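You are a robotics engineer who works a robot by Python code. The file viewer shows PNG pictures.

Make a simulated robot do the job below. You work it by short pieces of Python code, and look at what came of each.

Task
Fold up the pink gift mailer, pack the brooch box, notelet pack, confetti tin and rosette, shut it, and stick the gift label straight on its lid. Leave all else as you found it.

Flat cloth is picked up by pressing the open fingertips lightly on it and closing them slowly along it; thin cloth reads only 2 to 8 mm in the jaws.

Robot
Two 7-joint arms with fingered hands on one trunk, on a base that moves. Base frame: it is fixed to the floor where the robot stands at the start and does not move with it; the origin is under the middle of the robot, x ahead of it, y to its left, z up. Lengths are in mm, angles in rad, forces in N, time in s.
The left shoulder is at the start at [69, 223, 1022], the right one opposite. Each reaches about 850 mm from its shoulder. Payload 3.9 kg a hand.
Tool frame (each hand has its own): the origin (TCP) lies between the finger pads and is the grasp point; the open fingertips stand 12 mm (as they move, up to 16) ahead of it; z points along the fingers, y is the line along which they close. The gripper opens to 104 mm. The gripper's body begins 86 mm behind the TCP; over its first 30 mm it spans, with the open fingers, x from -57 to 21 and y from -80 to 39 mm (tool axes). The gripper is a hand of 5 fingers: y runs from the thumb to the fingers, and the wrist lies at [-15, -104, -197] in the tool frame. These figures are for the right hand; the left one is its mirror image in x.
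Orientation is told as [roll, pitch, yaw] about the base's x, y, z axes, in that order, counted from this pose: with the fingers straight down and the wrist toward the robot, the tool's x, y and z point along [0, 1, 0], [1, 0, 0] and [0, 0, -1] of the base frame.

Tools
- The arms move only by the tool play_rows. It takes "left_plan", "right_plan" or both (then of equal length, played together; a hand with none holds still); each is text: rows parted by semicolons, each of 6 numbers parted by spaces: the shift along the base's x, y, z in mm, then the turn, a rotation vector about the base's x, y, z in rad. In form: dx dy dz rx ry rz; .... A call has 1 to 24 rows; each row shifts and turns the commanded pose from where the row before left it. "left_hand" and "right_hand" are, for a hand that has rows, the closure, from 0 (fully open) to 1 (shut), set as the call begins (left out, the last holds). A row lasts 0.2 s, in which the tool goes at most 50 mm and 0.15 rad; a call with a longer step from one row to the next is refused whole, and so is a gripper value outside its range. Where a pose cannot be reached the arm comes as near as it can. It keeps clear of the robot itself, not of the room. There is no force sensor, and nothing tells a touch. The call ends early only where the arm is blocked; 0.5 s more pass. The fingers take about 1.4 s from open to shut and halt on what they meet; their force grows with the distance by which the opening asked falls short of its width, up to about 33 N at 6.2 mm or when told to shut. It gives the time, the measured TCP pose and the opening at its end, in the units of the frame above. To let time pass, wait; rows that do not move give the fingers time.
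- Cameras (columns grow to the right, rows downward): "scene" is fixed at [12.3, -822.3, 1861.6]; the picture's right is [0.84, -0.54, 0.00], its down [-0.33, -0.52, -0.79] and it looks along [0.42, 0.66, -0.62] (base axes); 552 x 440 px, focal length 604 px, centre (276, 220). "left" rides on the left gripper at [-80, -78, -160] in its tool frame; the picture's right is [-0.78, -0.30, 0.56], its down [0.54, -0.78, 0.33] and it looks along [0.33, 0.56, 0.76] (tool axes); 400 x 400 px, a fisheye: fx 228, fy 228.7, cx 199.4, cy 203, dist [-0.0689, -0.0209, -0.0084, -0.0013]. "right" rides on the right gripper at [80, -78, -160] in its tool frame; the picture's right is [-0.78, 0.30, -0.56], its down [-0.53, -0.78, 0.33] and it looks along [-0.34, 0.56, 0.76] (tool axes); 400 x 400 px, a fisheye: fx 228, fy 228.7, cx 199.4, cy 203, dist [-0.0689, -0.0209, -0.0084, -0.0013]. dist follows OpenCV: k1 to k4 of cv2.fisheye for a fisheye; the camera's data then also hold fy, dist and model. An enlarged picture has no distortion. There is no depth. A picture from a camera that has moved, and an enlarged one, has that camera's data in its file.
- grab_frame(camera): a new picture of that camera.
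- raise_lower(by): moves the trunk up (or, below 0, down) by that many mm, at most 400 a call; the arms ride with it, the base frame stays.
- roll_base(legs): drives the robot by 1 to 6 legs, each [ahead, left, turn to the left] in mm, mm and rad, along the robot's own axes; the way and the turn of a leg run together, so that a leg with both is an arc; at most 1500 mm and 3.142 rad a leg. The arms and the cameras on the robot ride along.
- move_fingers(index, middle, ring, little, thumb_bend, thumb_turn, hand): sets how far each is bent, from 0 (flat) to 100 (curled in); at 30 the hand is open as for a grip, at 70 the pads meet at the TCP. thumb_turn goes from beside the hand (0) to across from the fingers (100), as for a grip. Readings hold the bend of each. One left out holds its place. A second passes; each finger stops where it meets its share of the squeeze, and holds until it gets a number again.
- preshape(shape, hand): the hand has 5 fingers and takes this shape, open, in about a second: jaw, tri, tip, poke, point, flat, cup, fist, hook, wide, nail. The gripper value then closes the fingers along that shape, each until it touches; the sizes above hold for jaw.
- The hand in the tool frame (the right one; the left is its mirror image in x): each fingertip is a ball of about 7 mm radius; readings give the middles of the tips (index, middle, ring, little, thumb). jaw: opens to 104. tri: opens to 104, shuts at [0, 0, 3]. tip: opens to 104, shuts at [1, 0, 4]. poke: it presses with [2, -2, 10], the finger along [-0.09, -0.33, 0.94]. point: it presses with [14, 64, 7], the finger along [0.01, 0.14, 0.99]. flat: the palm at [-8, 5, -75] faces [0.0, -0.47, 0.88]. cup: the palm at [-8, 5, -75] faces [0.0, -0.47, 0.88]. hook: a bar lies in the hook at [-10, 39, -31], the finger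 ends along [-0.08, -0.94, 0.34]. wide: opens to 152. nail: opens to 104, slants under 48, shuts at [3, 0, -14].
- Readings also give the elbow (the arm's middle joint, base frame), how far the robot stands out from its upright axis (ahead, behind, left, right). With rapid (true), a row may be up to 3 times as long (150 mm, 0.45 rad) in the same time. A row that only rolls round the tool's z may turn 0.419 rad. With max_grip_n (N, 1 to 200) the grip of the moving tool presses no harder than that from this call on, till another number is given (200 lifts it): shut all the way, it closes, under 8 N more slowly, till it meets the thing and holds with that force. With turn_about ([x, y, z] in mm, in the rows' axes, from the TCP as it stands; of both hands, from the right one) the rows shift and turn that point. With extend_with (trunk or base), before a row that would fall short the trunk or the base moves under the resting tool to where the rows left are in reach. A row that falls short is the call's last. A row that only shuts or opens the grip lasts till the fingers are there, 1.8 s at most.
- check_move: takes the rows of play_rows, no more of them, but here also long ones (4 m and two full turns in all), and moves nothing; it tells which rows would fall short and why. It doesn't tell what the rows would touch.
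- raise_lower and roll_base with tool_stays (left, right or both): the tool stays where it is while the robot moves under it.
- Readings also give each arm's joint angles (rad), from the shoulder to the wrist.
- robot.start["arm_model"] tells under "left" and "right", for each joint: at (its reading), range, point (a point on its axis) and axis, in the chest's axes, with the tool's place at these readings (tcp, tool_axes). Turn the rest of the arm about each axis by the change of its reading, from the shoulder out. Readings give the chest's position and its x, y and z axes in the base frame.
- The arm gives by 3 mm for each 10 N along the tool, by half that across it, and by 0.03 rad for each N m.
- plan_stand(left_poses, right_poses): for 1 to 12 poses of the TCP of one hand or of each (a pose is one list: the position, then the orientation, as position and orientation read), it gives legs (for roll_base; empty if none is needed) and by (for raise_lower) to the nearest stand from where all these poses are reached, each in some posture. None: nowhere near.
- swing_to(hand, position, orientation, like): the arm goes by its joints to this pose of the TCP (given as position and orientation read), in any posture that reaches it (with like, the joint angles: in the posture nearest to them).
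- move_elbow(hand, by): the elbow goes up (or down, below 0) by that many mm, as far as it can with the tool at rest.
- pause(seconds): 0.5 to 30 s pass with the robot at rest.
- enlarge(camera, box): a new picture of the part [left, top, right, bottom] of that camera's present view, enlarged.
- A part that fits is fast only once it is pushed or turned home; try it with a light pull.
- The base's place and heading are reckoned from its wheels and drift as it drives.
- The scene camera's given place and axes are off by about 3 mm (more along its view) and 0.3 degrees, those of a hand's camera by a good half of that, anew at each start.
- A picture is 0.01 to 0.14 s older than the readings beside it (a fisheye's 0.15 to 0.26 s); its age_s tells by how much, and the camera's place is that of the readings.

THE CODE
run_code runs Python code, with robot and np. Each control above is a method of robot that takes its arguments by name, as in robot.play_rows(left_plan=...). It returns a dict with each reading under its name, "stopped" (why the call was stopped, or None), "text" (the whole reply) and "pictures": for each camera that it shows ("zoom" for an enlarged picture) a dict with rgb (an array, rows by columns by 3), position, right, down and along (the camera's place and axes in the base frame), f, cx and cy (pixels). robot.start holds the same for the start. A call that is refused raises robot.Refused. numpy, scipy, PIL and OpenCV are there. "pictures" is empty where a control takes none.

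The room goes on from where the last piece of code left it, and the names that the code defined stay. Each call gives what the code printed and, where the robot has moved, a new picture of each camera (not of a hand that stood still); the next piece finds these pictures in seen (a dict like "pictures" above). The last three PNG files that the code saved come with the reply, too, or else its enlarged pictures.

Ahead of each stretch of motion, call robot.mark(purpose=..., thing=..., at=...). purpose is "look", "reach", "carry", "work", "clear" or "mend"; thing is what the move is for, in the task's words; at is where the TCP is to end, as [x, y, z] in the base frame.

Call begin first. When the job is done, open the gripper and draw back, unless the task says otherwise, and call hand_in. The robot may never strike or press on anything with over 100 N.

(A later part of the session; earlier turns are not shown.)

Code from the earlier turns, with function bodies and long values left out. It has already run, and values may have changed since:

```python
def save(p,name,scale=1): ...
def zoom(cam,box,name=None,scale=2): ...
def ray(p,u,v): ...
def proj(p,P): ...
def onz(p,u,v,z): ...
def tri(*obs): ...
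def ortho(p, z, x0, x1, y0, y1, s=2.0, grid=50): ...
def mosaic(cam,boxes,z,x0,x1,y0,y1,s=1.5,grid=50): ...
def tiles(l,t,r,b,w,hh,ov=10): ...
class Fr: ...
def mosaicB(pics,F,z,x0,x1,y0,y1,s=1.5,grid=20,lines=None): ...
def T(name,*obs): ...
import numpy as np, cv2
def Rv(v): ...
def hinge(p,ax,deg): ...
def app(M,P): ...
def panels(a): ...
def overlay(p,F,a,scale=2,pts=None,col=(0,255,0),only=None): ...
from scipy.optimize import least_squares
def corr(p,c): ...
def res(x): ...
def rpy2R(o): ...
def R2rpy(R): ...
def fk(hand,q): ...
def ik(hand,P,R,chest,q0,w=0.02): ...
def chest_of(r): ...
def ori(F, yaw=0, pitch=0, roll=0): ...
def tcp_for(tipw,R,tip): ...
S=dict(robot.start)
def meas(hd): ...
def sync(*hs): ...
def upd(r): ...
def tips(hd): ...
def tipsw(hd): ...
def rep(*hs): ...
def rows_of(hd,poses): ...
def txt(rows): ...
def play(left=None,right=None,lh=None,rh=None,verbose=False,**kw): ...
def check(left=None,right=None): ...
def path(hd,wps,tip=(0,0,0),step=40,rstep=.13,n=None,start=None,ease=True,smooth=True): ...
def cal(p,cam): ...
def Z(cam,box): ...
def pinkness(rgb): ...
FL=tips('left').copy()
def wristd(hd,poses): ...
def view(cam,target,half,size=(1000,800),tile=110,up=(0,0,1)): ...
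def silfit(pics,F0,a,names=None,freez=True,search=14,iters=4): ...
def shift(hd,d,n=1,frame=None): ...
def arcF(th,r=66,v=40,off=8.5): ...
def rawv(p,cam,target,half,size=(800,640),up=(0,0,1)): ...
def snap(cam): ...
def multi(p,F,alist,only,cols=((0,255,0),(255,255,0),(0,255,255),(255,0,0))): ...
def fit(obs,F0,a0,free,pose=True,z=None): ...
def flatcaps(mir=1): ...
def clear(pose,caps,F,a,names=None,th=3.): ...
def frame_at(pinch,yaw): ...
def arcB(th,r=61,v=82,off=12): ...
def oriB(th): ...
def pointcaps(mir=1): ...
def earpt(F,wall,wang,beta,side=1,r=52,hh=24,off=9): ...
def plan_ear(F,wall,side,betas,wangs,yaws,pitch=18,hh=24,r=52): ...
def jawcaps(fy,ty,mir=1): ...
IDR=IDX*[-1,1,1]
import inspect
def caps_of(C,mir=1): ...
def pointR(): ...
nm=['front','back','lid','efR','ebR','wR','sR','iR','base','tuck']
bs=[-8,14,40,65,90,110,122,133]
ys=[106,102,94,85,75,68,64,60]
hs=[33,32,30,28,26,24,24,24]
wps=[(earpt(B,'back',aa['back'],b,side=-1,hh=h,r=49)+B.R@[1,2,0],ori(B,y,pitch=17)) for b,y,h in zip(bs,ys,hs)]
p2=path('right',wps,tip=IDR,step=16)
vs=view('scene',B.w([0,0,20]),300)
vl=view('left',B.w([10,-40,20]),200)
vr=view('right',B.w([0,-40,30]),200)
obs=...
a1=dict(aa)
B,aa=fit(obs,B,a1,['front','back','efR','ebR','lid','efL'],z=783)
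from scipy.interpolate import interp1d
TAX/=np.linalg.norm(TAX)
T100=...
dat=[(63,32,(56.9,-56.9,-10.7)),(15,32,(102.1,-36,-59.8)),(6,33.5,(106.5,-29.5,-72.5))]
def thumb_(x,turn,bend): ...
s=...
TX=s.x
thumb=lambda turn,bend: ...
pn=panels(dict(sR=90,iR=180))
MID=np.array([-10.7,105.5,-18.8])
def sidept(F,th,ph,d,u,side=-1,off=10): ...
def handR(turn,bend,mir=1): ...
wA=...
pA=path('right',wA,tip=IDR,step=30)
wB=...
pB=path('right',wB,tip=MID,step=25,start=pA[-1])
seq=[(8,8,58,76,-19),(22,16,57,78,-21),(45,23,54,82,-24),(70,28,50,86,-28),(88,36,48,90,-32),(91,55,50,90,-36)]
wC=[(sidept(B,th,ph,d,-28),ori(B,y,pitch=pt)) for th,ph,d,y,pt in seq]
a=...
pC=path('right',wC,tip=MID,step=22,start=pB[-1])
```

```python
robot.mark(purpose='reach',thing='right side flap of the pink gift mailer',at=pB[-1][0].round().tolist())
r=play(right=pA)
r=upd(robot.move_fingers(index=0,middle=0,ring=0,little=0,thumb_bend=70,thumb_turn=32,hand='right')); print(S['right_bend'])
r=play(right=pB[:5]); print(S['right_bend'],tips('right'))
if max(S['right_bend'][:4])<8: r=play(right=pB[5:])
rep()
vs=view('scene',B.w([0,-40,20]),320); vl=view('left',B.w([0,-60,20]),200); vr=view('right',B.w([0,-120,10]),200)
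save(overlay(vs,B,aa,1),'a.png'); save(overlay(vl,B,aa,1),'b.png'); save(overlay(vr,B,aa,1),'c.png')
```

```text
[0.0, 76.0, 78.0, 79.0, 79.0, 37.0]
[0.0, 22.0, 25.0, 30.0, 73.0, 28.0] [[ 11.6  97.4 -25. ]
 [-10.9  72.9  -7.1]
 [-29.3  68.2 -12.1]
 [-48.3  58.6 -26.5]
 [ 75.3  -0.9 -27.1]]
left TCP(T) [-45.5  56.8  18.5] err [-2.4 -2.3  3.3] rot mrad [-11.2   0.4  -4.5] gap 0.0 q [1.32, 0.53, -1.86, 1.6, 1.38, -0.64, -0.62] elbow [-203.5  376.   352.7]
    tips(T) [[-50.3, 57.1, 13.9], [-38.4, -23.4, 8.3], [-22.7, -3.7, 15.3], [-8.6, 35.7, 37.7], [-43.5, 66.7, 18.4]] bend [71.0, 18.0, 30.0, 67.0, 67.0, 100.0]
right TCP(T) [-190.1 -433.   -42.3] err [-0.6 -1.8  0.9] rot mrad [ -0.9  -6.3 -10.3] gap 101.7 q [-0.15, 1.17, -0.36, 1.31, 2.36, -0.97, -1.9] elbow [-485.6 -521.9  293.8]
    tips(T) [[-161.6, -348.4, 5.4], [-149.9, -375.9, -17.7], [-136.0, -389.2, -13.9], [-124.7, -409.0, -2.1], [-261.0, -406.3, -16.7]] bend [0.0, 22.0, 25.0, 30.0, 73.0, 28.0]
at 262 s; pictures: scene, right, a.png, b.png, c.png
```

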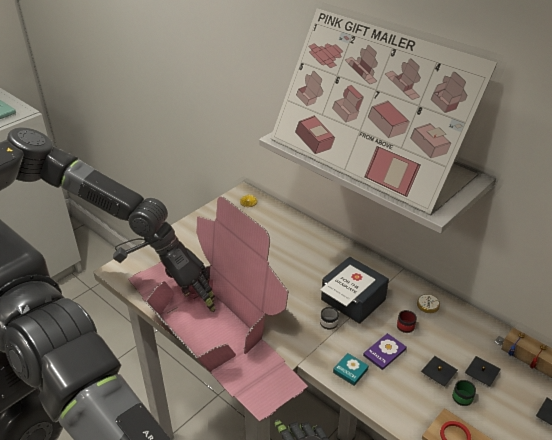

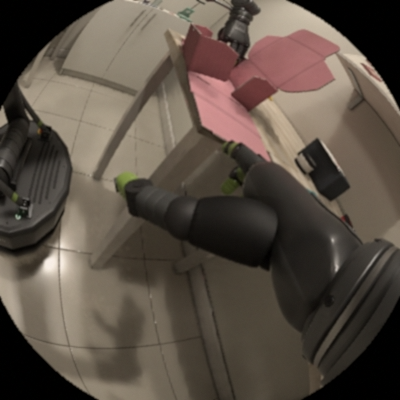

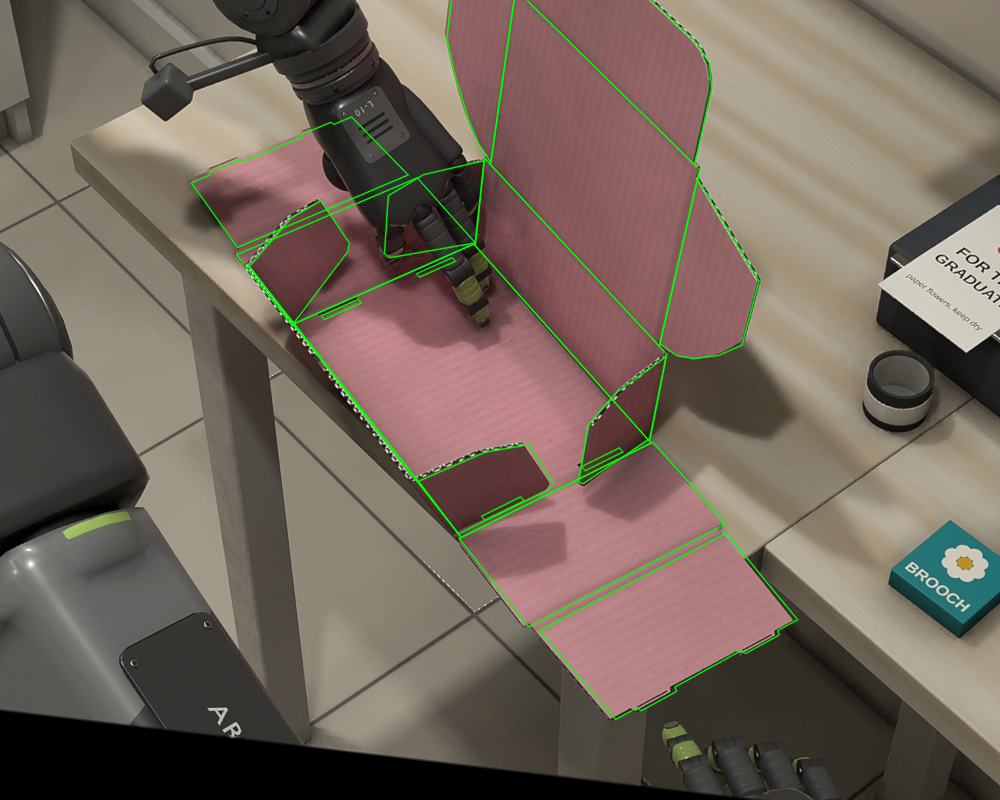

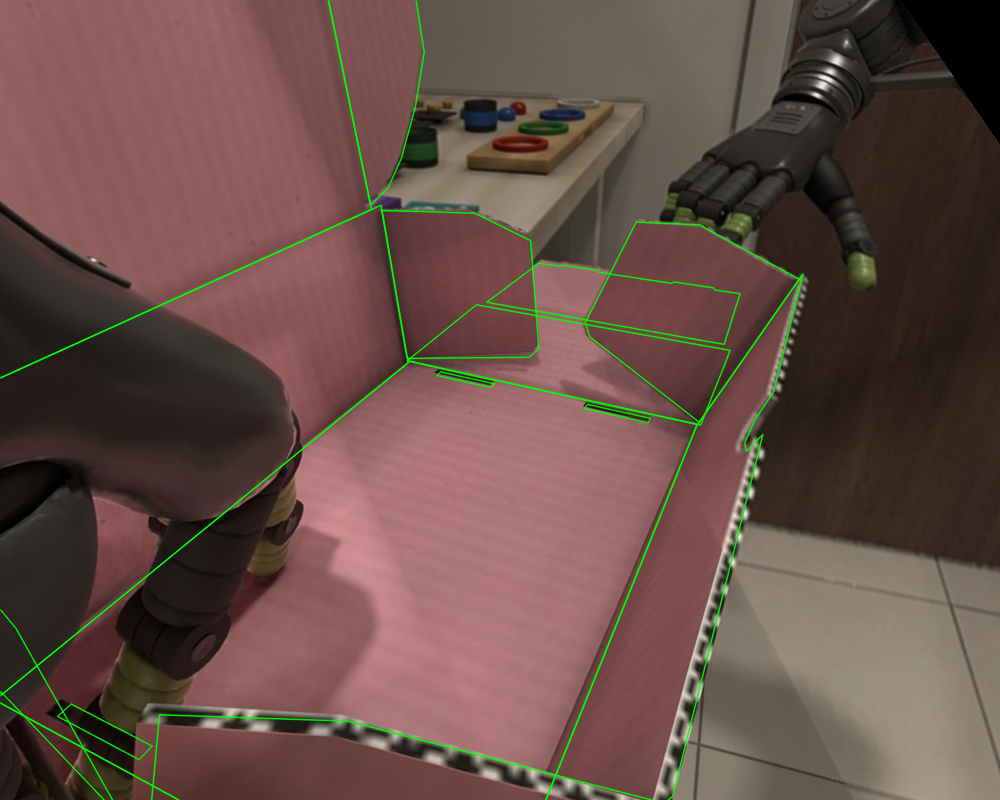

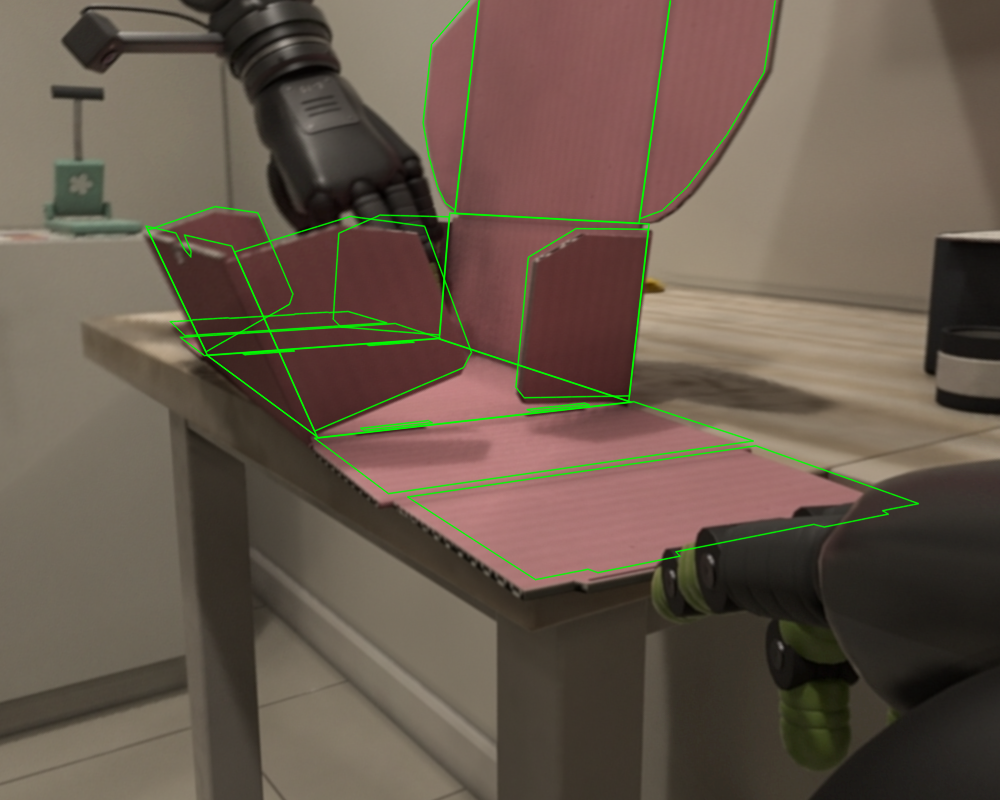

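```python
wB2=[(B.w([-24,-282,-17]),ori(B,74,pitch=-18)),(B.w([-24,-250,-18]),ori(B,75,pitch=-18))]
pB2=path('right',wB2,tip=MID,step=16)
r=play(right=pB2); print(S['right_bend'])
robot.mark(purpose='work',thing='right side wall of the pink gift mailer',at=pC[-1][0].round().tolist())
pC=path('right',wC[:5],tip=MID,step=22)
if max(S['right_bend'][:4])<8: r=play(right=pC)
rep()
a=dict(aa); a.update(sR=88,iR=36,efR=88,ebR=88)
vs=view('scene',B.w([0,-40,40]),300); vl=view('left',B.w([0,-60,60]),200); vr=view('right',B.w([-20,-100,70]),170)
save(overlay(vs,B,a,1),'a.png'); save(overlay(vl,B,a,1),'b.png'); save(overlay(vr,B,a,1),'c.png')
```

```text
[0.0, 1.0, 0.0, 0.0, 73.0, 28.0]
left TCP(T) [-45.5  56.8  18.5] err [-2.4 -2.3  3.3] rot mrad [-11.2   0.5  -6.5] gap 0.0 q [1.32, 0.53, -1.86, 1.6, 1.38, -0.64, -0.62] elbow [-205.6  374.3  353.1]
    tips(T) [[-50.3, 57.1, 13.9], [-38.5, -23.4, 8.3], [-22.9, -3.8, 15.3], [-8.6, 35.7, 37.7], [-43.4, 66.7, 18.4]] bend [71.0, 18.0, 30.0, 67.0, 67.0, 100.0]
right TCP(T) [-136.7 -222.5   61.5] err [ 0.9 -0.1  2.2] rot mrad [ 4.6 -7.4 -9. ] gap 101.0 q [0.2, 1.0, -0.52, 1.61, 2.26, -1.06, -1.66] elbow [-431.1 -489.5  251.7]
    tips(T) [[-139.9, -153.4, 133.6], [-116.0, -146.9, 135.0], [-94.4, -157.7, 134.3], [-78.1, -185.4, 133.8], [-213.5, -227.3, 83.4]] bend [0.0, 1.0, 0.0, 0.0, 73.0, 28.0]
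at 268 s; pictures: scene, right, a.png, b.png, c.png
```

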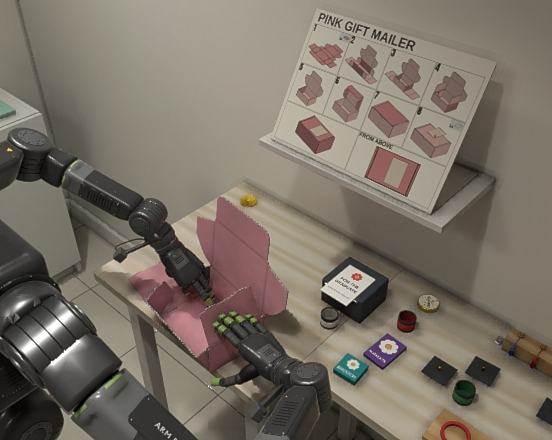

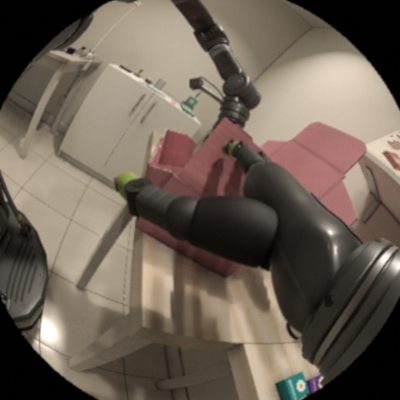

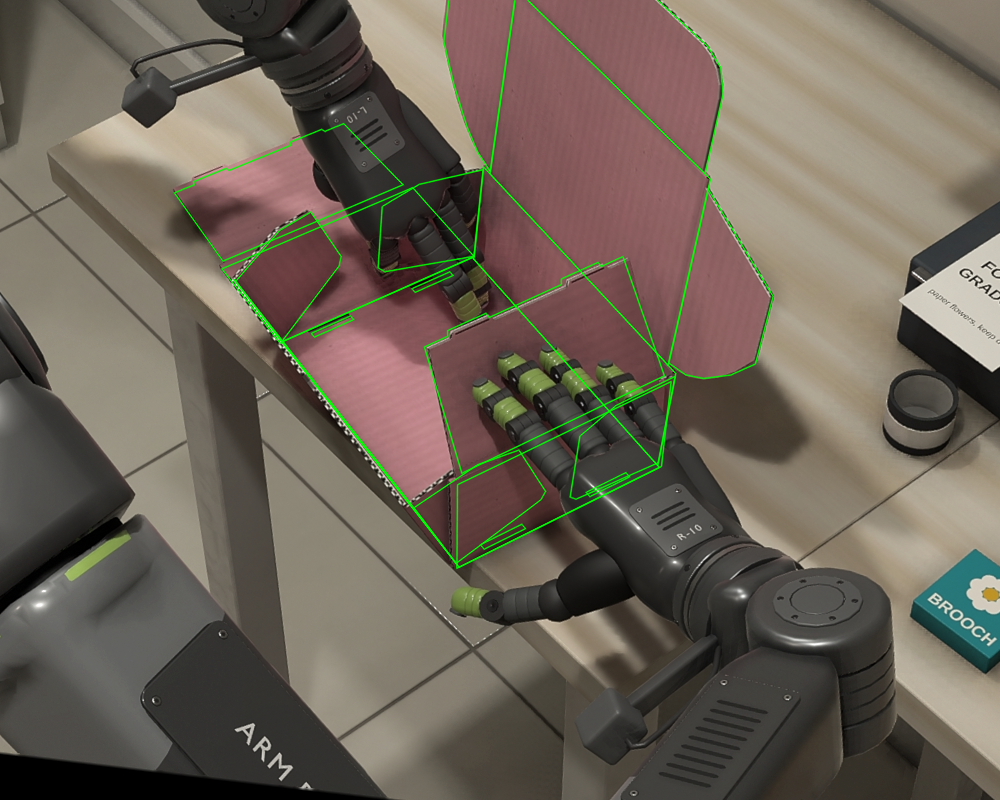

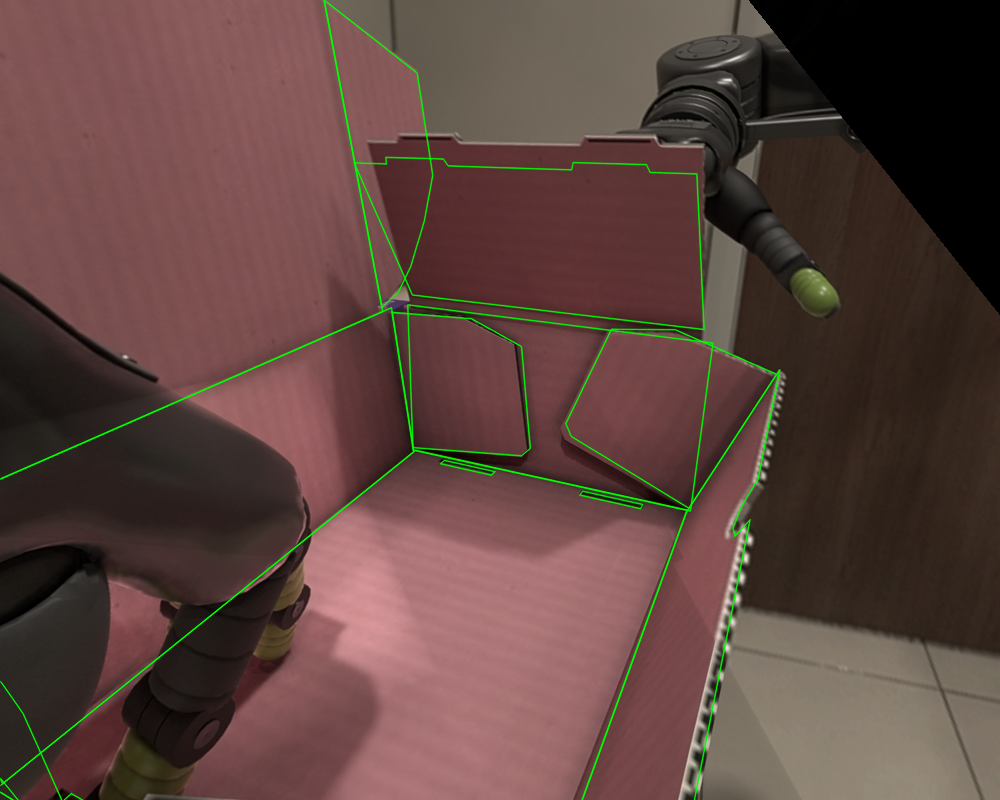

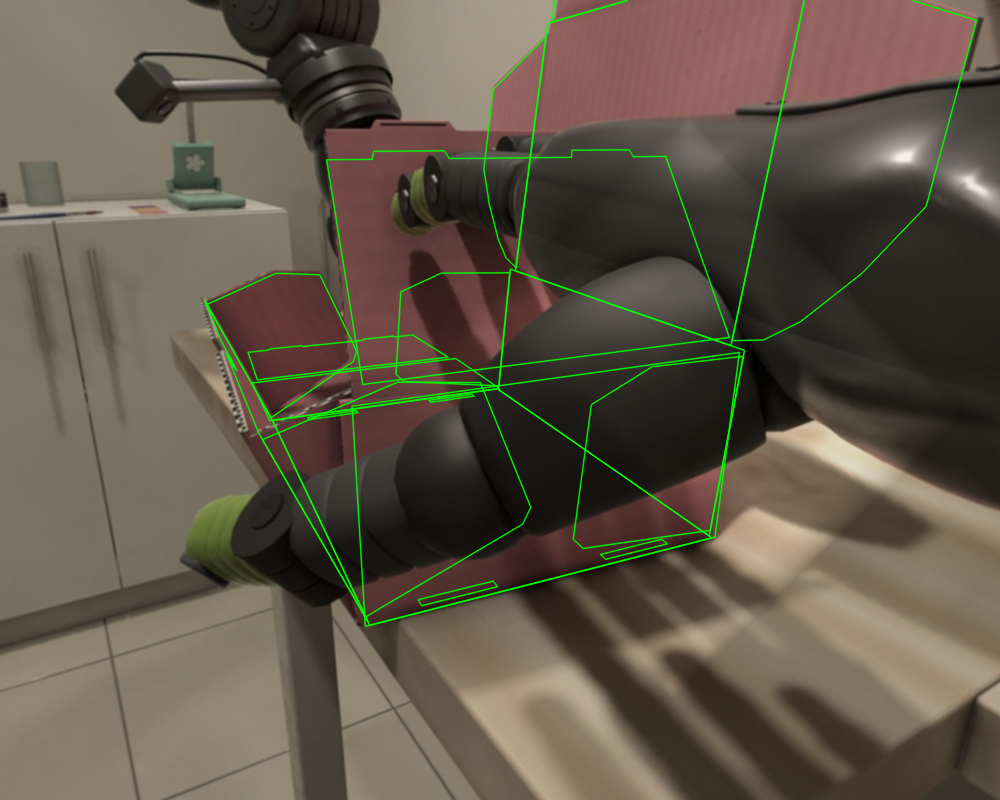

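```python
KN=np.array([-10,28,-62.])
def handRnow():
    P,r=handR(28,71); return P,r
def contact_phi(pose,caps,th=90,F=None,side='R',a0=None):
    F=F or B
    for ph in np.arange(10,181,2.):
        a=dict(a0 or aa); a.update({'s'+side:th,'i'+side:ph})
        if clear(pose,caps,F,a,['i'+side])['i'+side][0]>=0:
            # must stay clear from here on for a while
            a['i'+side]=ph+8
            if clear(pose,caps,F,a,['i'+side])['i'+side][0]>=1 : return ph
    return None
aa.update(efR=88,ebR=88,sR=90,iR=25)
wD=[(B.w([-30,-70,126]),ori(B,90,pitch=-35)),(B.w([-33,-42,122]),ori(B,90,pitch=-38)),(B.w([-34,-15,122]),ori(B,90,pitch=-40)),(B.w([-30,6,124]),ori(B,90,pitch=-40)),(B.w([-16,10,124]),ori(B,90,pitch=-40)),(B.w([-3,10,124]),ori(B,90,pitch=-40))]
cp=handRnow()
for p,R in wD:
    pose=(tcp_for(p,R,MID),R); 
    out=[]
    for ph in (50,60,70,76,82):
        a=dict(aa); a['iR']=ph; out.append((ph,clear(pose,cp,B,a,['iR'])['iR']))
    print(B.l(p),'thumb',B.l(pose[0]+R@tips('right')[4]).round(),out,{k:v for k,v in clear(pose,cp,B,aa,['front','efR','sR','wR','lid']).items()})
pD=path('right',wD,tip=MID,step=16); print(len(pD),wristd('right',pD)); r=check(right=pD)
```

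```text
[-30. -70. 126.] thumb [-116. -162.   72.] [(50, (1, 3)), (60, (11, 3)), (70, (19, 3)), (76, (23, 5)), (82, (24, 5))] {'front': (48, 0), 'lid': (63, 5), 'efR': (29, 2), 'wR': (62, 5), 'sR': (29, 5), 'table': 68}
[-33. -42. 122.] thumb [-119. -131.   63.] [(50, (-8, 4)), (60, (-7, 3)), (70, (6, 3)), (76, (11, 5)), (82, (14, 5))] {'front': (22, 0), 'lid': (65, 5), 'efR': (18, 2), 'wR': (66, 5), 'sR': (20, 5), 'table': 60}
[-34. -15. 122.] thumb [-120. -102.   60.] [(50, (-11, 3)), (60, (-9, 2)), (70, (-4, 5)), (76, (3, 5)), (82, (7, 6))] {'front': (3, 0), 'lid': (65, 5), 'efR': (3, 0), 'wR': (70, 5), 'sR': (10, 6), 'table': 57}
[-30.   6. 124.] thumb [-116.  -81.   62.] [(50, (-10, 3)), (60, (-10, 2)), (70, (-7, 5)), (76, (1, 5)), (82, (5, 6))] {'front': (-12, 0), 'lid': (62, 5), 'efR': (-10, 0), 'wR': (68, 5), 'sR': (1, 1), 'table': 59}
[-16.  10. 124.] thumb [-102.  -77.   62.] [(50, (-12, 3)), (60, (-10, 3)), (70, (-8, 5)), (76, (0, 0)), (82, (0, 0))] {'front': (-11, 0), 'lid': (48, 5), 'efR': (-12, 0), 'wR': (55, 5), 'sR': (-9, 0), 'table': 59}
[ -3.  10. 124.] thumb [-89. -77.  62.] [(50, (-12, 3)), (60, (-10, 3)), (70, (-8, 5)), (76, (-1, 0)), (82, (-2, 0))] {'front': (-4, 0), 'lid': (35, 5), 'efR': (-12, 0), 'wR': (42, 7), 'sR': (-11, 0), 'table': 59}
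9 [470, 473, 474, 475, 475, 475, 476, 488, 495]
every row is in reach
right fingertips at the last pose, as now bent (base frame): [[371.0, 61.0, 906.0], [392.0, 75.0, 905.0], [415.0, 69.0, 907.0], [438.0, 46.0, 903.0], [317.0, -22.0, 845.0]]
at 268 s; pictures: scene
```

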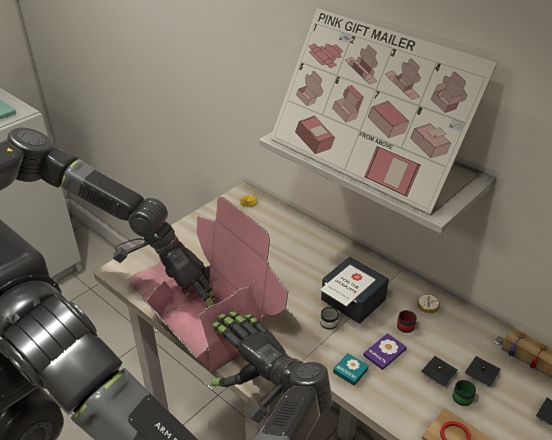

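```python
P,R=meas('right'); tw=P+R@np.array([50,-15,-55.])
ts=view('scene',tw,85); tl=view('left',tw,85); tr=view('right',tw,85)
pts=[P+R@tips('right')[4]]+[P+R@q for q in handRnow()[0][[3,6,10,13]]]
print(handRnow()[0][[0,3,6,10,13]])
for v,n in ((ts,'a.png'),(tl,'b.png'),(tr,'c.png')): save(overlay(v,B,aa,1,pts=pts,only=['x']),n)
```

```text
[[ 75.9   0.8 -29.1]
 [ 58.1 -11.9 -47.1]
 [ 40.3 -24.6 -65.1]
 [ 20.2 -28.8 -76.6]
 [  0.  -33.  -88. ]]
at 268 s; pictures: a.png, b.png, c.png
```

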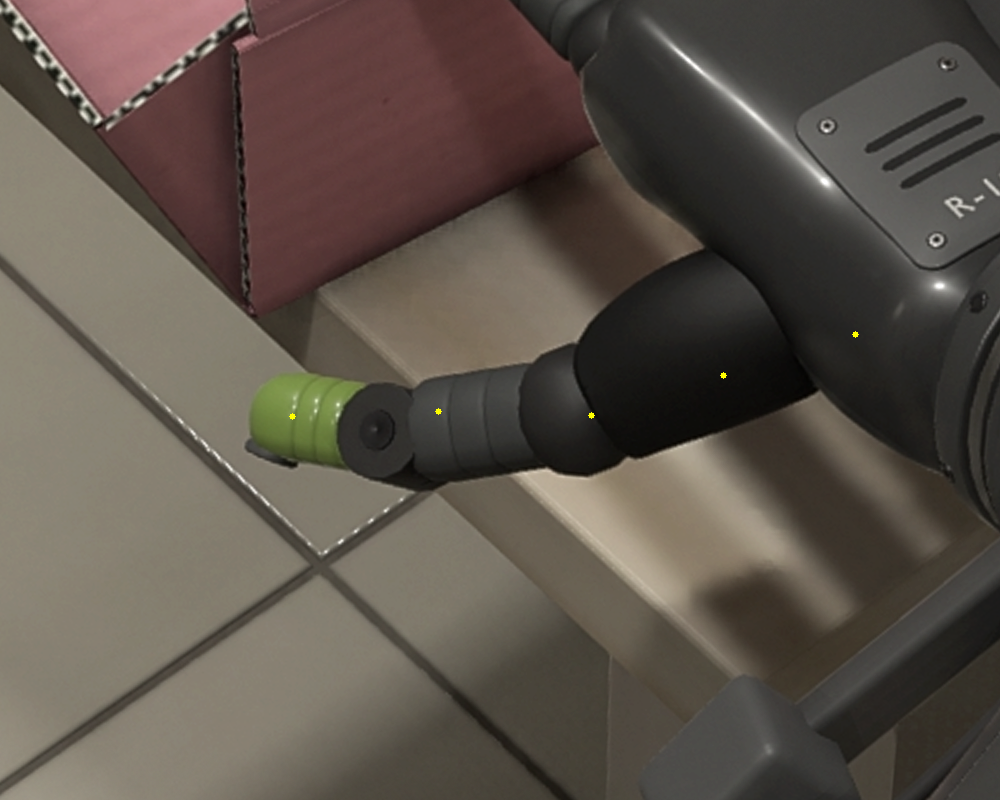

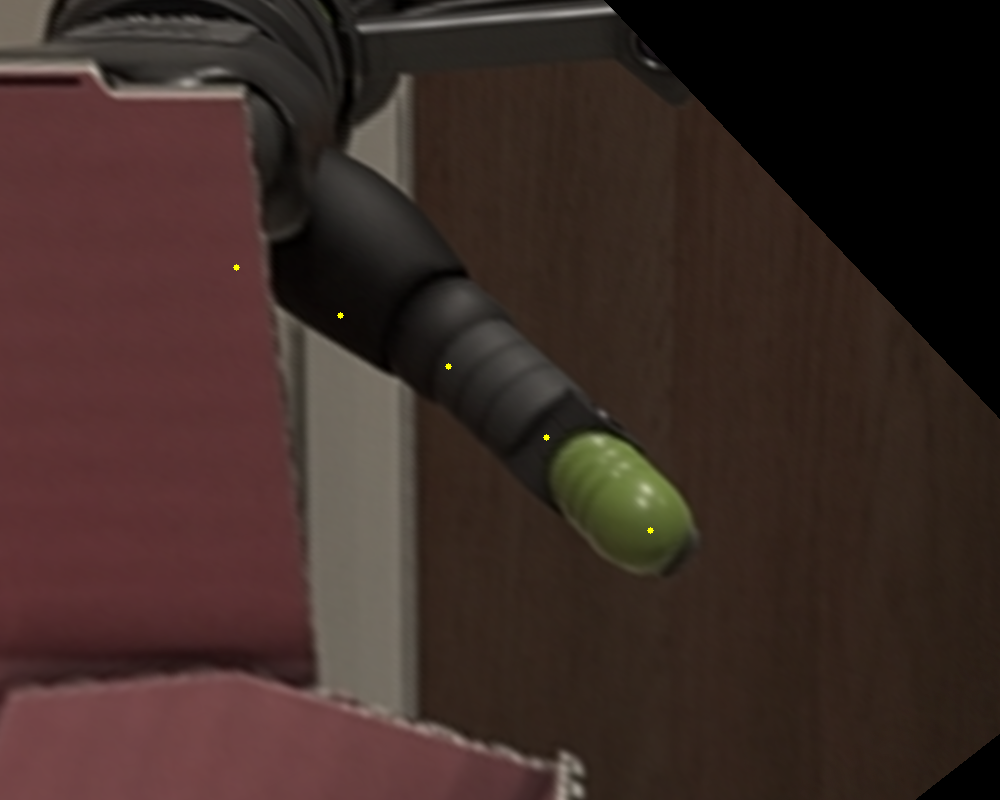

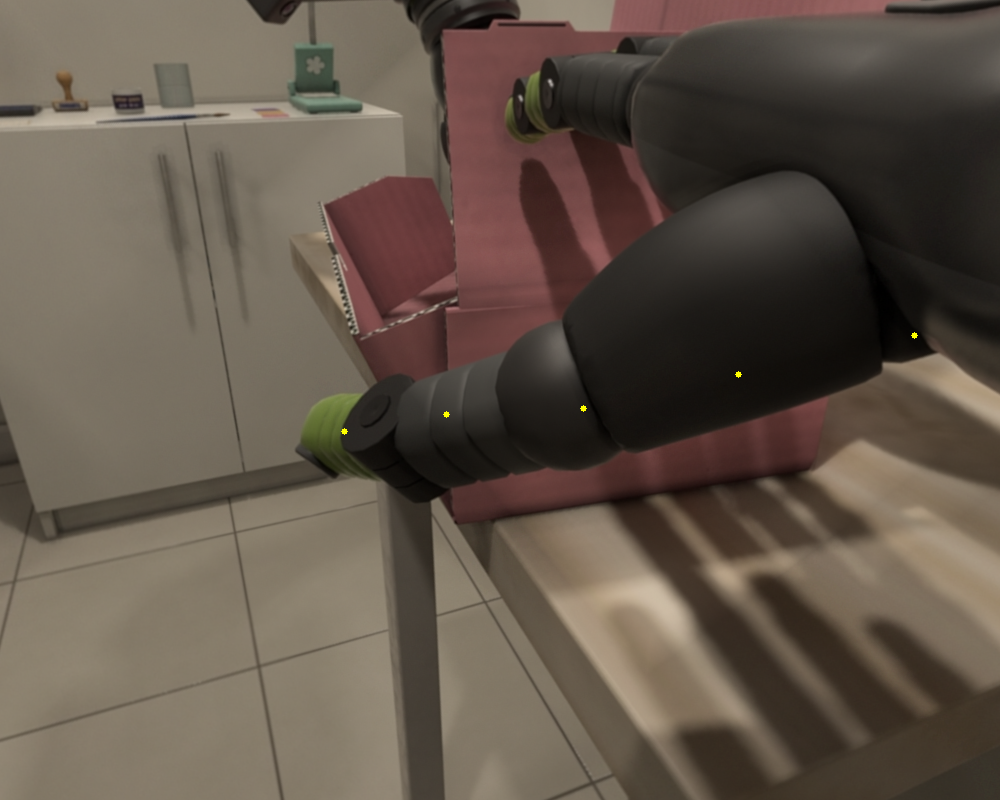

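```python
P,R=meas('right')
for nmj,o in dict(tip=[(ts,285,413),(tl,637,522),(tr,335,432)],IP=[(ts,378,440),(tl,575,450),(tr,400,437)],MCP=[(ts,582,410),(tl,447,340),(tr,570,395)],base=[(ts,770,320),(tl,305,225),(tr,830,270)]).items():
    X,e=tri(o); print(nmj,(X-P)@R,e)
r=upd(robot.move_fingers(thumb_bend=94,thumb_turn=36,hand='right')); print(S['right_bend'],tips('right'))
P,R=meas('right')
ts=view('scene',tw,85); tl=view('left',tw,85); tr=view('right',tw,85)
pts=[P+R@tips('right')[4]]
for v,n in ((ts,'a.png'),(tl,'b.png'),(tr,'c.png')): save(overlay(v,B,aa,1,pts=pts,only=['x']),n)
```

```text
Traceback (most recent call last):
  File "code87", line 3, in <module>
    X,e=tri(o); print(nmj,(X-P)@R,e)
        ~~~^^^
  File "code4", line 24, in tri
    o,d=ray(p,u,v);M=np.eye(3)-np.outer(d,d);A+=M;b+=M@o;R.append((o,M))
        ~~~^^^^^^^
  File "code4", line 3, in ray
    x=(u-p['cx'])/p['f']; y=(v-p['cy'])/p.get('fy',p['f'])
         ~^^^^^^
TypeError: tuple indices must be integers or slices, not str
at 268 s; pictures: none, as the robot has not moved
```

```python
P,R=meas('right')
for nmj,o in dict(tip=[(ts,285,413),(tl,637,522),(tr,335,432)],IP=[(ts,378,440),(tl,575,450),(tr,400,437)],MCP=[(ts,582,410),(tl,447,340),(tr,570,395)],base=[(ts,770,320),(tl,305,225),(tr,830,270)]).items():
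    X,e=tri(*o); print(nmj,(X-P)@R,e)
r=upd(robot.move_fingers(thumb_bend=94,thumb_turn=36,hand='right')); print(S['right_bend'],tips('right'))
P,R=meas('right')
ts=view('scene',tw,85); tl=view('left',tw,85); tr=view('right',tw,85)
pts=[P+R@tips('right')[4]]
for v,n in ((ts,'a.png'),(tl,'b.png'),(tr,'c.png')): save(overlay(v,B,aa,1,pts=pts,only=['x']),n)
```

```text
tip [ 75.5  -0.2 -27.6] [0.9, 2.6, 1.9]
IP [ 65.9 -11.7 -43.2] [2.7, 3.4, 1.2]
MCP [ 41.7 -22.9 -68.3] [0.7, 2.0, 1.3]
base [ 13.3 -24.5 -92.9] [1.1, 0.3, 1.1]
[0.0, 2.0, 0.0, 0.0, 99.0, 30.0] [[ 12.2  96.  -24.7]
 [-14.3 104.3 -16.5]
 [-33.5  97.9 -23.9]
 [-53.4  76.3 -36.9]
 [ 43.4  34.6 -35.9]]
at 269 s; pictures: scene, right, a.png, b.png, c.png
```

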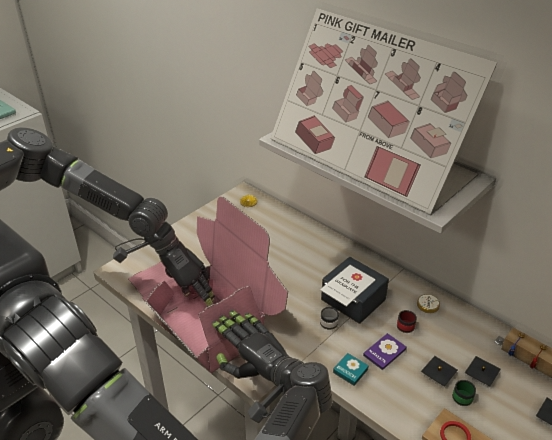

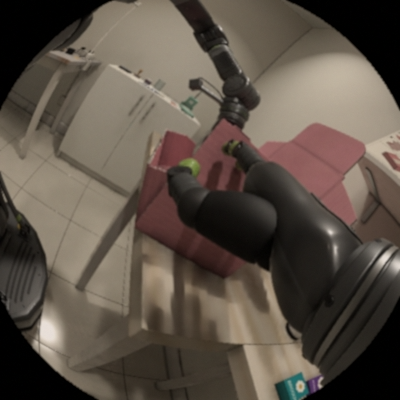

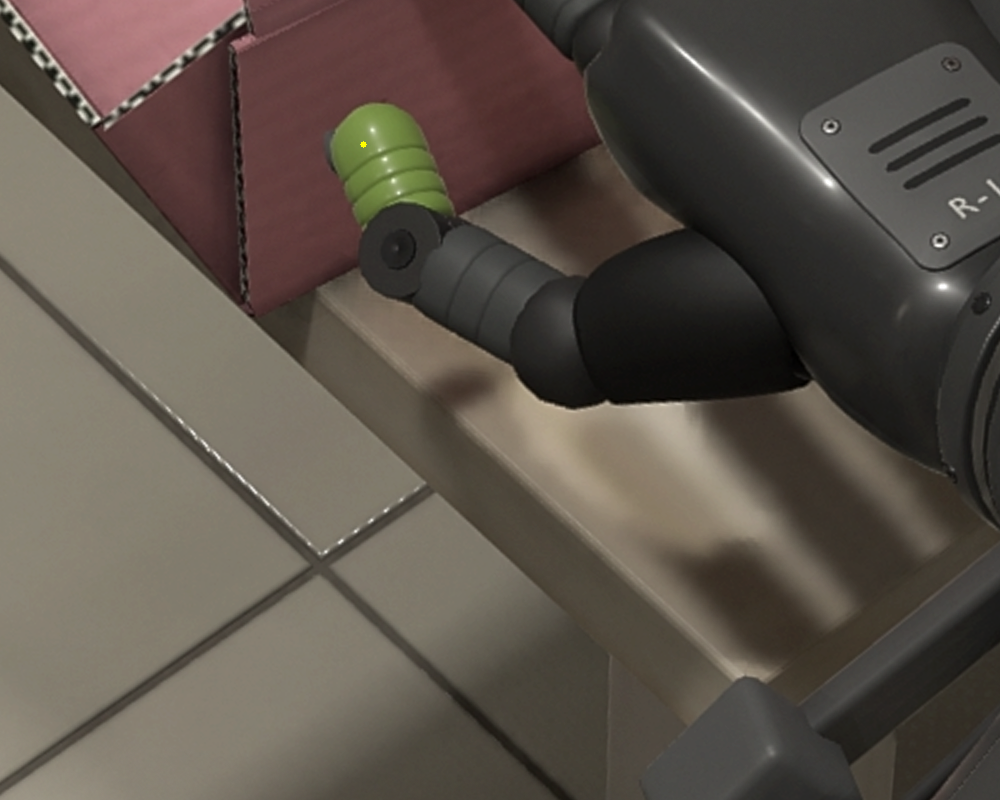

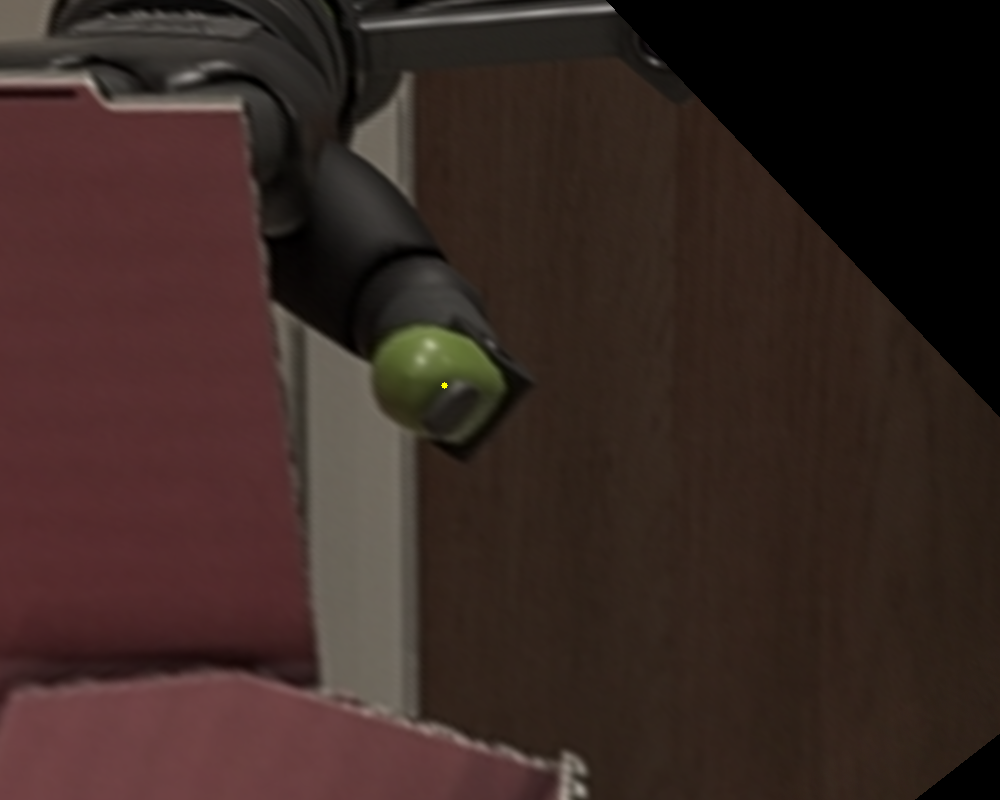

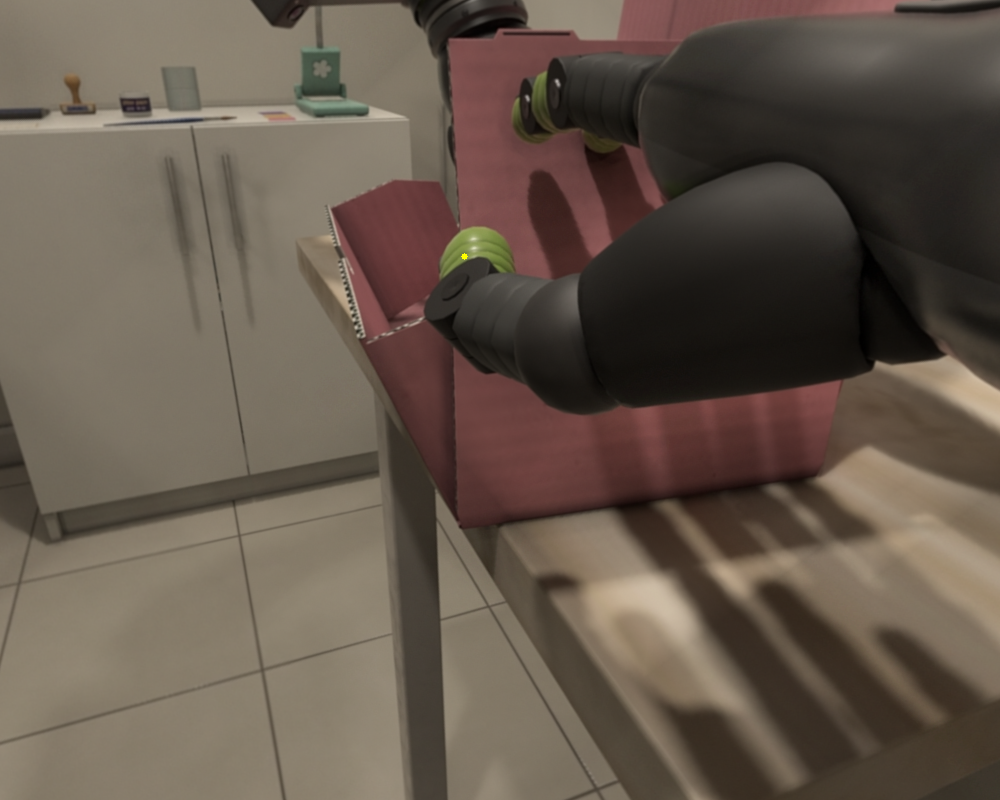

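```python
J=[]
for nmj,o in dict(base=[(ts,770,312),(tl,305,225),(tr,830,265)],MCP=[(ts,575,345),(tl,420,315),(tr,585,342)],IP=[(ts,400,258),(tl,470,390),(tr,465,315)],tip=[(ts,372,140),(tl,432,380),(tr,472,258)]).items():
    X,e=tri(*o); J.append((X-P)@R); print(nmj,J[-1],e)
JB=np.array(J); JB[3]=tips('right')[4]*.5+JB[3]*.5
JA=np.array([[13.3,-24.5,-92.9],[41.7,-22.9,-68.3],[65.9,-11.7,-43.2],[75.5,-0.2,-27.6]])
axT=TX[:3]/np.linalg.norm(TX[:3]); cT=TX[3:6]
def rotT(Jx,dturn): return cT+(Jx-cT)@Rv(axT*np.radians(-dturn*TX[6])).T
def thumbJ(turn,bend):
    A=rotT(JA,turn-32); Bq=rotT(JB,turn-36); f=(bend-70)/24; out=[A[0]*(1-f)+Bq[0]*f]
    for i in range(3):
        a,b=A[i+1]-A[i],Bq[i+1]-Bq[i]; L=(np.linalg.norm(a)+np.linalg.norm(b))/2; rv=np.cross(a,b); ang=np.arctan2(np.linalg.norm(rv),a@b); d=Rv(rv/np.linalg.norm(rv)*ang*f)@a; out.append(out[-1]+d/np.linalg.norm(d)*L)
    return np.array(out)
def handJ(turn,bend,mir=1):
    Jx=thumbJ(turn,bend)
    C=[(Jx[3],Jx[2],8.5,9),(Jx[2],Jx[1],9,10),((12,96,-24),(8,25,-64),7,11),((-11,105,-19),(-10,28,-62),7,11),((-33,98,-24),(-28,25,-64),7,11),((-54,71,-31),(-44,18,-68),7,10),
       ((5,20,-70),(0,-45,-125),16,26),((-38,15,-72),(-28,-45,-125),15,26),((-15,-60,-140),(-15,-104,-197),38,45),((80,-78,-160),(80,-78,-161),24,24),(Jx[1],Jx[0],12,16)]
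    return caps_of(C,mir)
for yaw in (90,82):
  for bend in (80,86,92):
    for turn in (40,52,64):
        R_=ori(B,yaw,pitch=-31); Jx=thumbJ(turn,bend); cp=handJ(turn,bend)
        # knuckle height 99, thumb tip at v=-86; slide in u till the wall (85 deg) is touched
        Pp=B.w([0,0,99])-R_@KN; t=B.l(Pp+R_@Jx[3]); Pp=Pp+B.R@[-95-t[0],-86-t[1],0]
        a=dict(aa); a.update(front=85,iR=90)
        for k in range(40):
            if clear((Pp,R_),cp,B,a,['front'])['front'][0]<=1: break
            Pp=Pp+B.R@[.7,0,0]
        c=clear((Pp,R_),cp,B,a,['front','sR','iR','efR'])
        print(yaw,bend,turn,'thumb',B.l(Pp+R_@Jx[3]).round(),'IP',B.l(Pp+R_@Jx[2]).round(),'KN',B.l(Pp+R_@KN).round(),{k:v for k,v in c.items() if k!='table'})
```

```text
base [ 12.3 -24.1 -92.1] [0.9, 0.7, 1.3]
MCP [ 36.5 -13.4 -67.7] [1.1, 1.7, 1.2]
IP [ 47.8  14.  -42.5] [1.4, 2.2, 1.1]
tip [ 41.7  34.3 -36.4] [0.2, 0.5, 0.6]
90 80 40 thumb [-93. -86.  59.] IP [ -90. -107.   62.] KN [-24. -94.  99.] {'front': (1, 1), 'efR': (1, 1), 'sR': (4, 1), 'iR': (1, 6)}
90 80 52 thumb [-91. -86.  52.] IP [ -88. -108.   55.] KN [-31. -96.  99.] {'front': (1, 1), 'efR': (1, 1), 'sR': (3, 1), 'iR': (1, 6)}
90 80 64 thumb [-89. -86.  46.] IP [ -88. -108.   49.] KN [-40. -97.  99.] {'front': (1, 1), 'efR': (1, 1), 'sR': (3, 1), 'iR': (2, 6)}
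90 86 40 thumb [-89. -86.  67.] IP [ -89. -108.   67.] KN [ -27. -100.   99.] {'front': (1, 1), 'efR': (1, 1), 'sR': (4, 1), 'iR': (3, 6)}
90 86 52 thumb [-88. -86.  61.] IP [ -88. -108.   60.] KN [ -34. -101.   99.] {'front': (1, 0), 'efR': (1, 0), 'sR': (4, 1), 'iR': (3, 5)}
90 86 64 thumb [-87. -86.  56.] IP [ -88. -108.   55.] KN [ -42. -102.   99.] {'front': (1, 0), 'efR': (1, 0), 'sR': (4, 1), 'iR': (3, 5)}
90 92 40 thumb [-89. -86.  76.] IP [ -93. -107.   71.] KN [ -36. -104.   99.] {'front': (1, 0), 'efR': (5, 0), 'sR': (6, 6), 'iR': (3, 5)}
90 92 52 thumb [-89. -86.  71.] IP [ -92. -107.   65.] KN [ -41. -104.   99.] {'front': (1, 0), 'efR': (4, 0), 'sR': (7, 6), 'iR': (3, 5)}
90 92 64 thumb [-89. -86.  67.] IP [ -91. -107.   61.] KN [ -47. -105.   99.] {'front': (1, 0), 'efR': (4, 0), 'sR': (7, 6), 'iR': (3, 5)}
82 80 40 thumb [-89. -86.  59.] IP [ -89. -108.   62.] KN [ -22. -104.   99.] {'front': (1, 1), 'efR': (1, 1), 'sR': (4, 1), 'iR': (3, 5)}
82 80 52 thumb [-87. -86.  52.] IP [ -88. -108.   55.] KN [ -29. -104.   99.] {'front': (1, 0), 'efR': (1, 0), 'sR': (4, 1), 'iR': (3, 5)}
82 80 64 thumb [-87. -86.  46.] IP [ -88. -108.   49.] KN [ -39. -104.   99.] {'front': (1, 0), 'efR': (2, 0), 'sR': (4, 1), 'iR': (3, 5)}
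82 86 40 thumb [-89. -86.  67.] IP [ -92. -108.   67.] KN [ -30. -108.   99.] {'front': (1, 0), 'efR': (4, 0), 'sR': (7, 6), 'iR': (3, 5)}
82 86 52 thumb [-88. -86.  61.] IP [ -92. -108.   60.] KN [ -37. -108.   99.] {'front': (1, 0), 'efR': (4, 0), 'sR': (7, 6), 'iR': (3, 5)}
82 86 64 thumb [-87. -86.  56.] IP [ -91. -108.   55.] KN [ -44. -108.   99.] {'front': (1, 0), 'efR': (4, 0), 'sR': (7, 0), 'iR': (3, 5)}
82 92 40 thumb [-89. -86.  76.] IP [ -96. -106.   71.] KN [ -39. -111.   99.] {'front': (1, 0), 'efR': (7, 0), 'sR': (8, 3), 'iR': (3, 5)}
82 92 52 thumb [-89. -86.  71.] IP [ -95. -106.   65.] KN [ -44. -111.   99.] {'front': (1, 0), 'efR': (6, 0), 'sR': (8, 3), 'iR': (3, 5)}
82 92 64 thumb [-89. -86.  67.] IP [ -94. -106.   61.] KN [ -50. -111.   99.] {'front': (1, 0), 'efR': (6, 0), 'sR': (8, 3), 'iR': (3, 5)}
at 269 s; pictures: none, as the robot has not moved
```

```python
r=upd(robot.move_fingers(thumb_bend=86,thumb_turn=50,hand='right')); print(S['right_bend'],tips('right')[4],thumbJ(50,86)[3])
wD=[(B.w([-46,-156,118]),ori(B,90,pitch=-32)),(B.w([-59,-128,106]),ori(B,90,pitch=-32)),(B.w([-58,-102,100]),ori(B,90,pitch=-31)),(B.w([-45,-97,99]),ori(B,90,pitch=-31)),(B.w([-33,-97,99]),ori(B,90,pitch=-31))]
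pD=path('right',wD,tip=KN,step=13); cp=handJ(50,86)
for p in pD: print(B.l(p[0]+p[1]@thumbJ(50,86)[3]).round(),{k:v for k,v in clear(p,cp,B,aa,['front','efR','sR','wR']).items() if k!='table'})
if np.linalg.norm(tips('right')[4]-thumbJ(50,86)[3])<7:
    robot.mark(purpose='work',thing='right inner side wall and front wall of the pink gift mailer',at=pD[-1][0].round().tolist())
    r=play(right=pD); rep()
a=dict(aa); a.update(front=85,iR=88)
vs=view('scene',B.w([0,-40,40]),260); vl=view('left',B.w([0,-70,50]),170); vr=view('right',B.w([-50,-90,60]),130)
save(overlay(vs,B,a,1),'a.png'); save(overlay(vl,B,a,1),'b.png'); save(overlay(vr,B,a,1),'c.png')
```

```text
[0.0, 6.0, 0.0, 0.0, 92.0, 32.0] [ 49.1  23.  -27. ] [ 45.4  21.8 -22.7]
[ -88. -158.   88.] {'front': (46, 0), 'efR': (35, 2), 'wR': (65, 5), 'sR': (35, 5)}
[ -96. -149.   84.] {'front': (35, 0), 'efR': (31, 2), 'wR': (72, 5), 'sR': (30, 5)}
[-103. -138.   81.] {'front': (24, 0), 'efR': (24, 0), 'wR': (78, 5), 'sR': (27, 5)}
[-109. -128.   76.] {'front': (14, 0), 'efR': (15, 0), 'wR': (85, 5), 'sR': (22, 5)}
[-114. -117.   71.] {'front': (8, 0), 'efR': (9, 0), 'wR': (90, 5), 'sR': (17, 5)}
[-114. -105.   67.] {'front': (6, 0), 'efR': (6, 0), 'wR': (91, 5), 'sR': (13, 5)}
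[-114.  -92.   64.] {'front': (6, 0), 'efR': (5, 3), 'wR': (92, 5), 'sR': (9, 6)}
[-109.  -84.   62.] {'front': (1, 1), 'efR': (1, 1), 'wR': (87, 5), 'sR': (6, 6)}
[-95. -82.  62.] {'front': (-10, 0), 'efR': (-8, 0), 'wR': (74, 5), 'sR': (5, 6)}
[-88. -82.  62.] {'front': (-5, 0), 'efR': (-9, 0), 'wR': (67, 5), 'sR': (3, 1)}
left TCP(T) [-44.5  58.1  18.2] err [-1.4 -1.   3. ] rot mrad [-12.3  -1.5   2.1] gap 0.0 q [1.32, 0.53, -1.86, 1.6, 1.37, -0.65, -0.61] elbow [-204.7  374.8  352.2]
    tips(T) [[-49.8, 58.6, 12.3], [-34.2, -21.0, 8.4], [-21.4, -2.3, 15.1], [-7.5, 37.3, 37.4], [-42.7, 68.2, 18.2]] bend [71.0, 18.0, 30.0, 67.0, 67.0, 100.0]
right TCP(T) [-133.1 -141.1   34.6] err [-1.6  0.8  2.2] rot mrad [  8.3 -13.1  -7. ] gap 72.2 q [0.27, 0.85, -0.66, 1.65, 2.09, -0.92, -1.54] elbow [-411.  -458.6  219.7]
    tips(T) [[-134.7, -70.7, 101.4], [-117.8, -63.6, 104.4], [-91.8, -76.2, 107.9], [-74.3, -103.4, 106.9], [-186.3, -133.0, 66.8]] bend [1.0, 1.0, 0.0, 0.0, 86.0, 31.0]
at 273 s; pictures: scene, right, a.png, b.png, c.png
```

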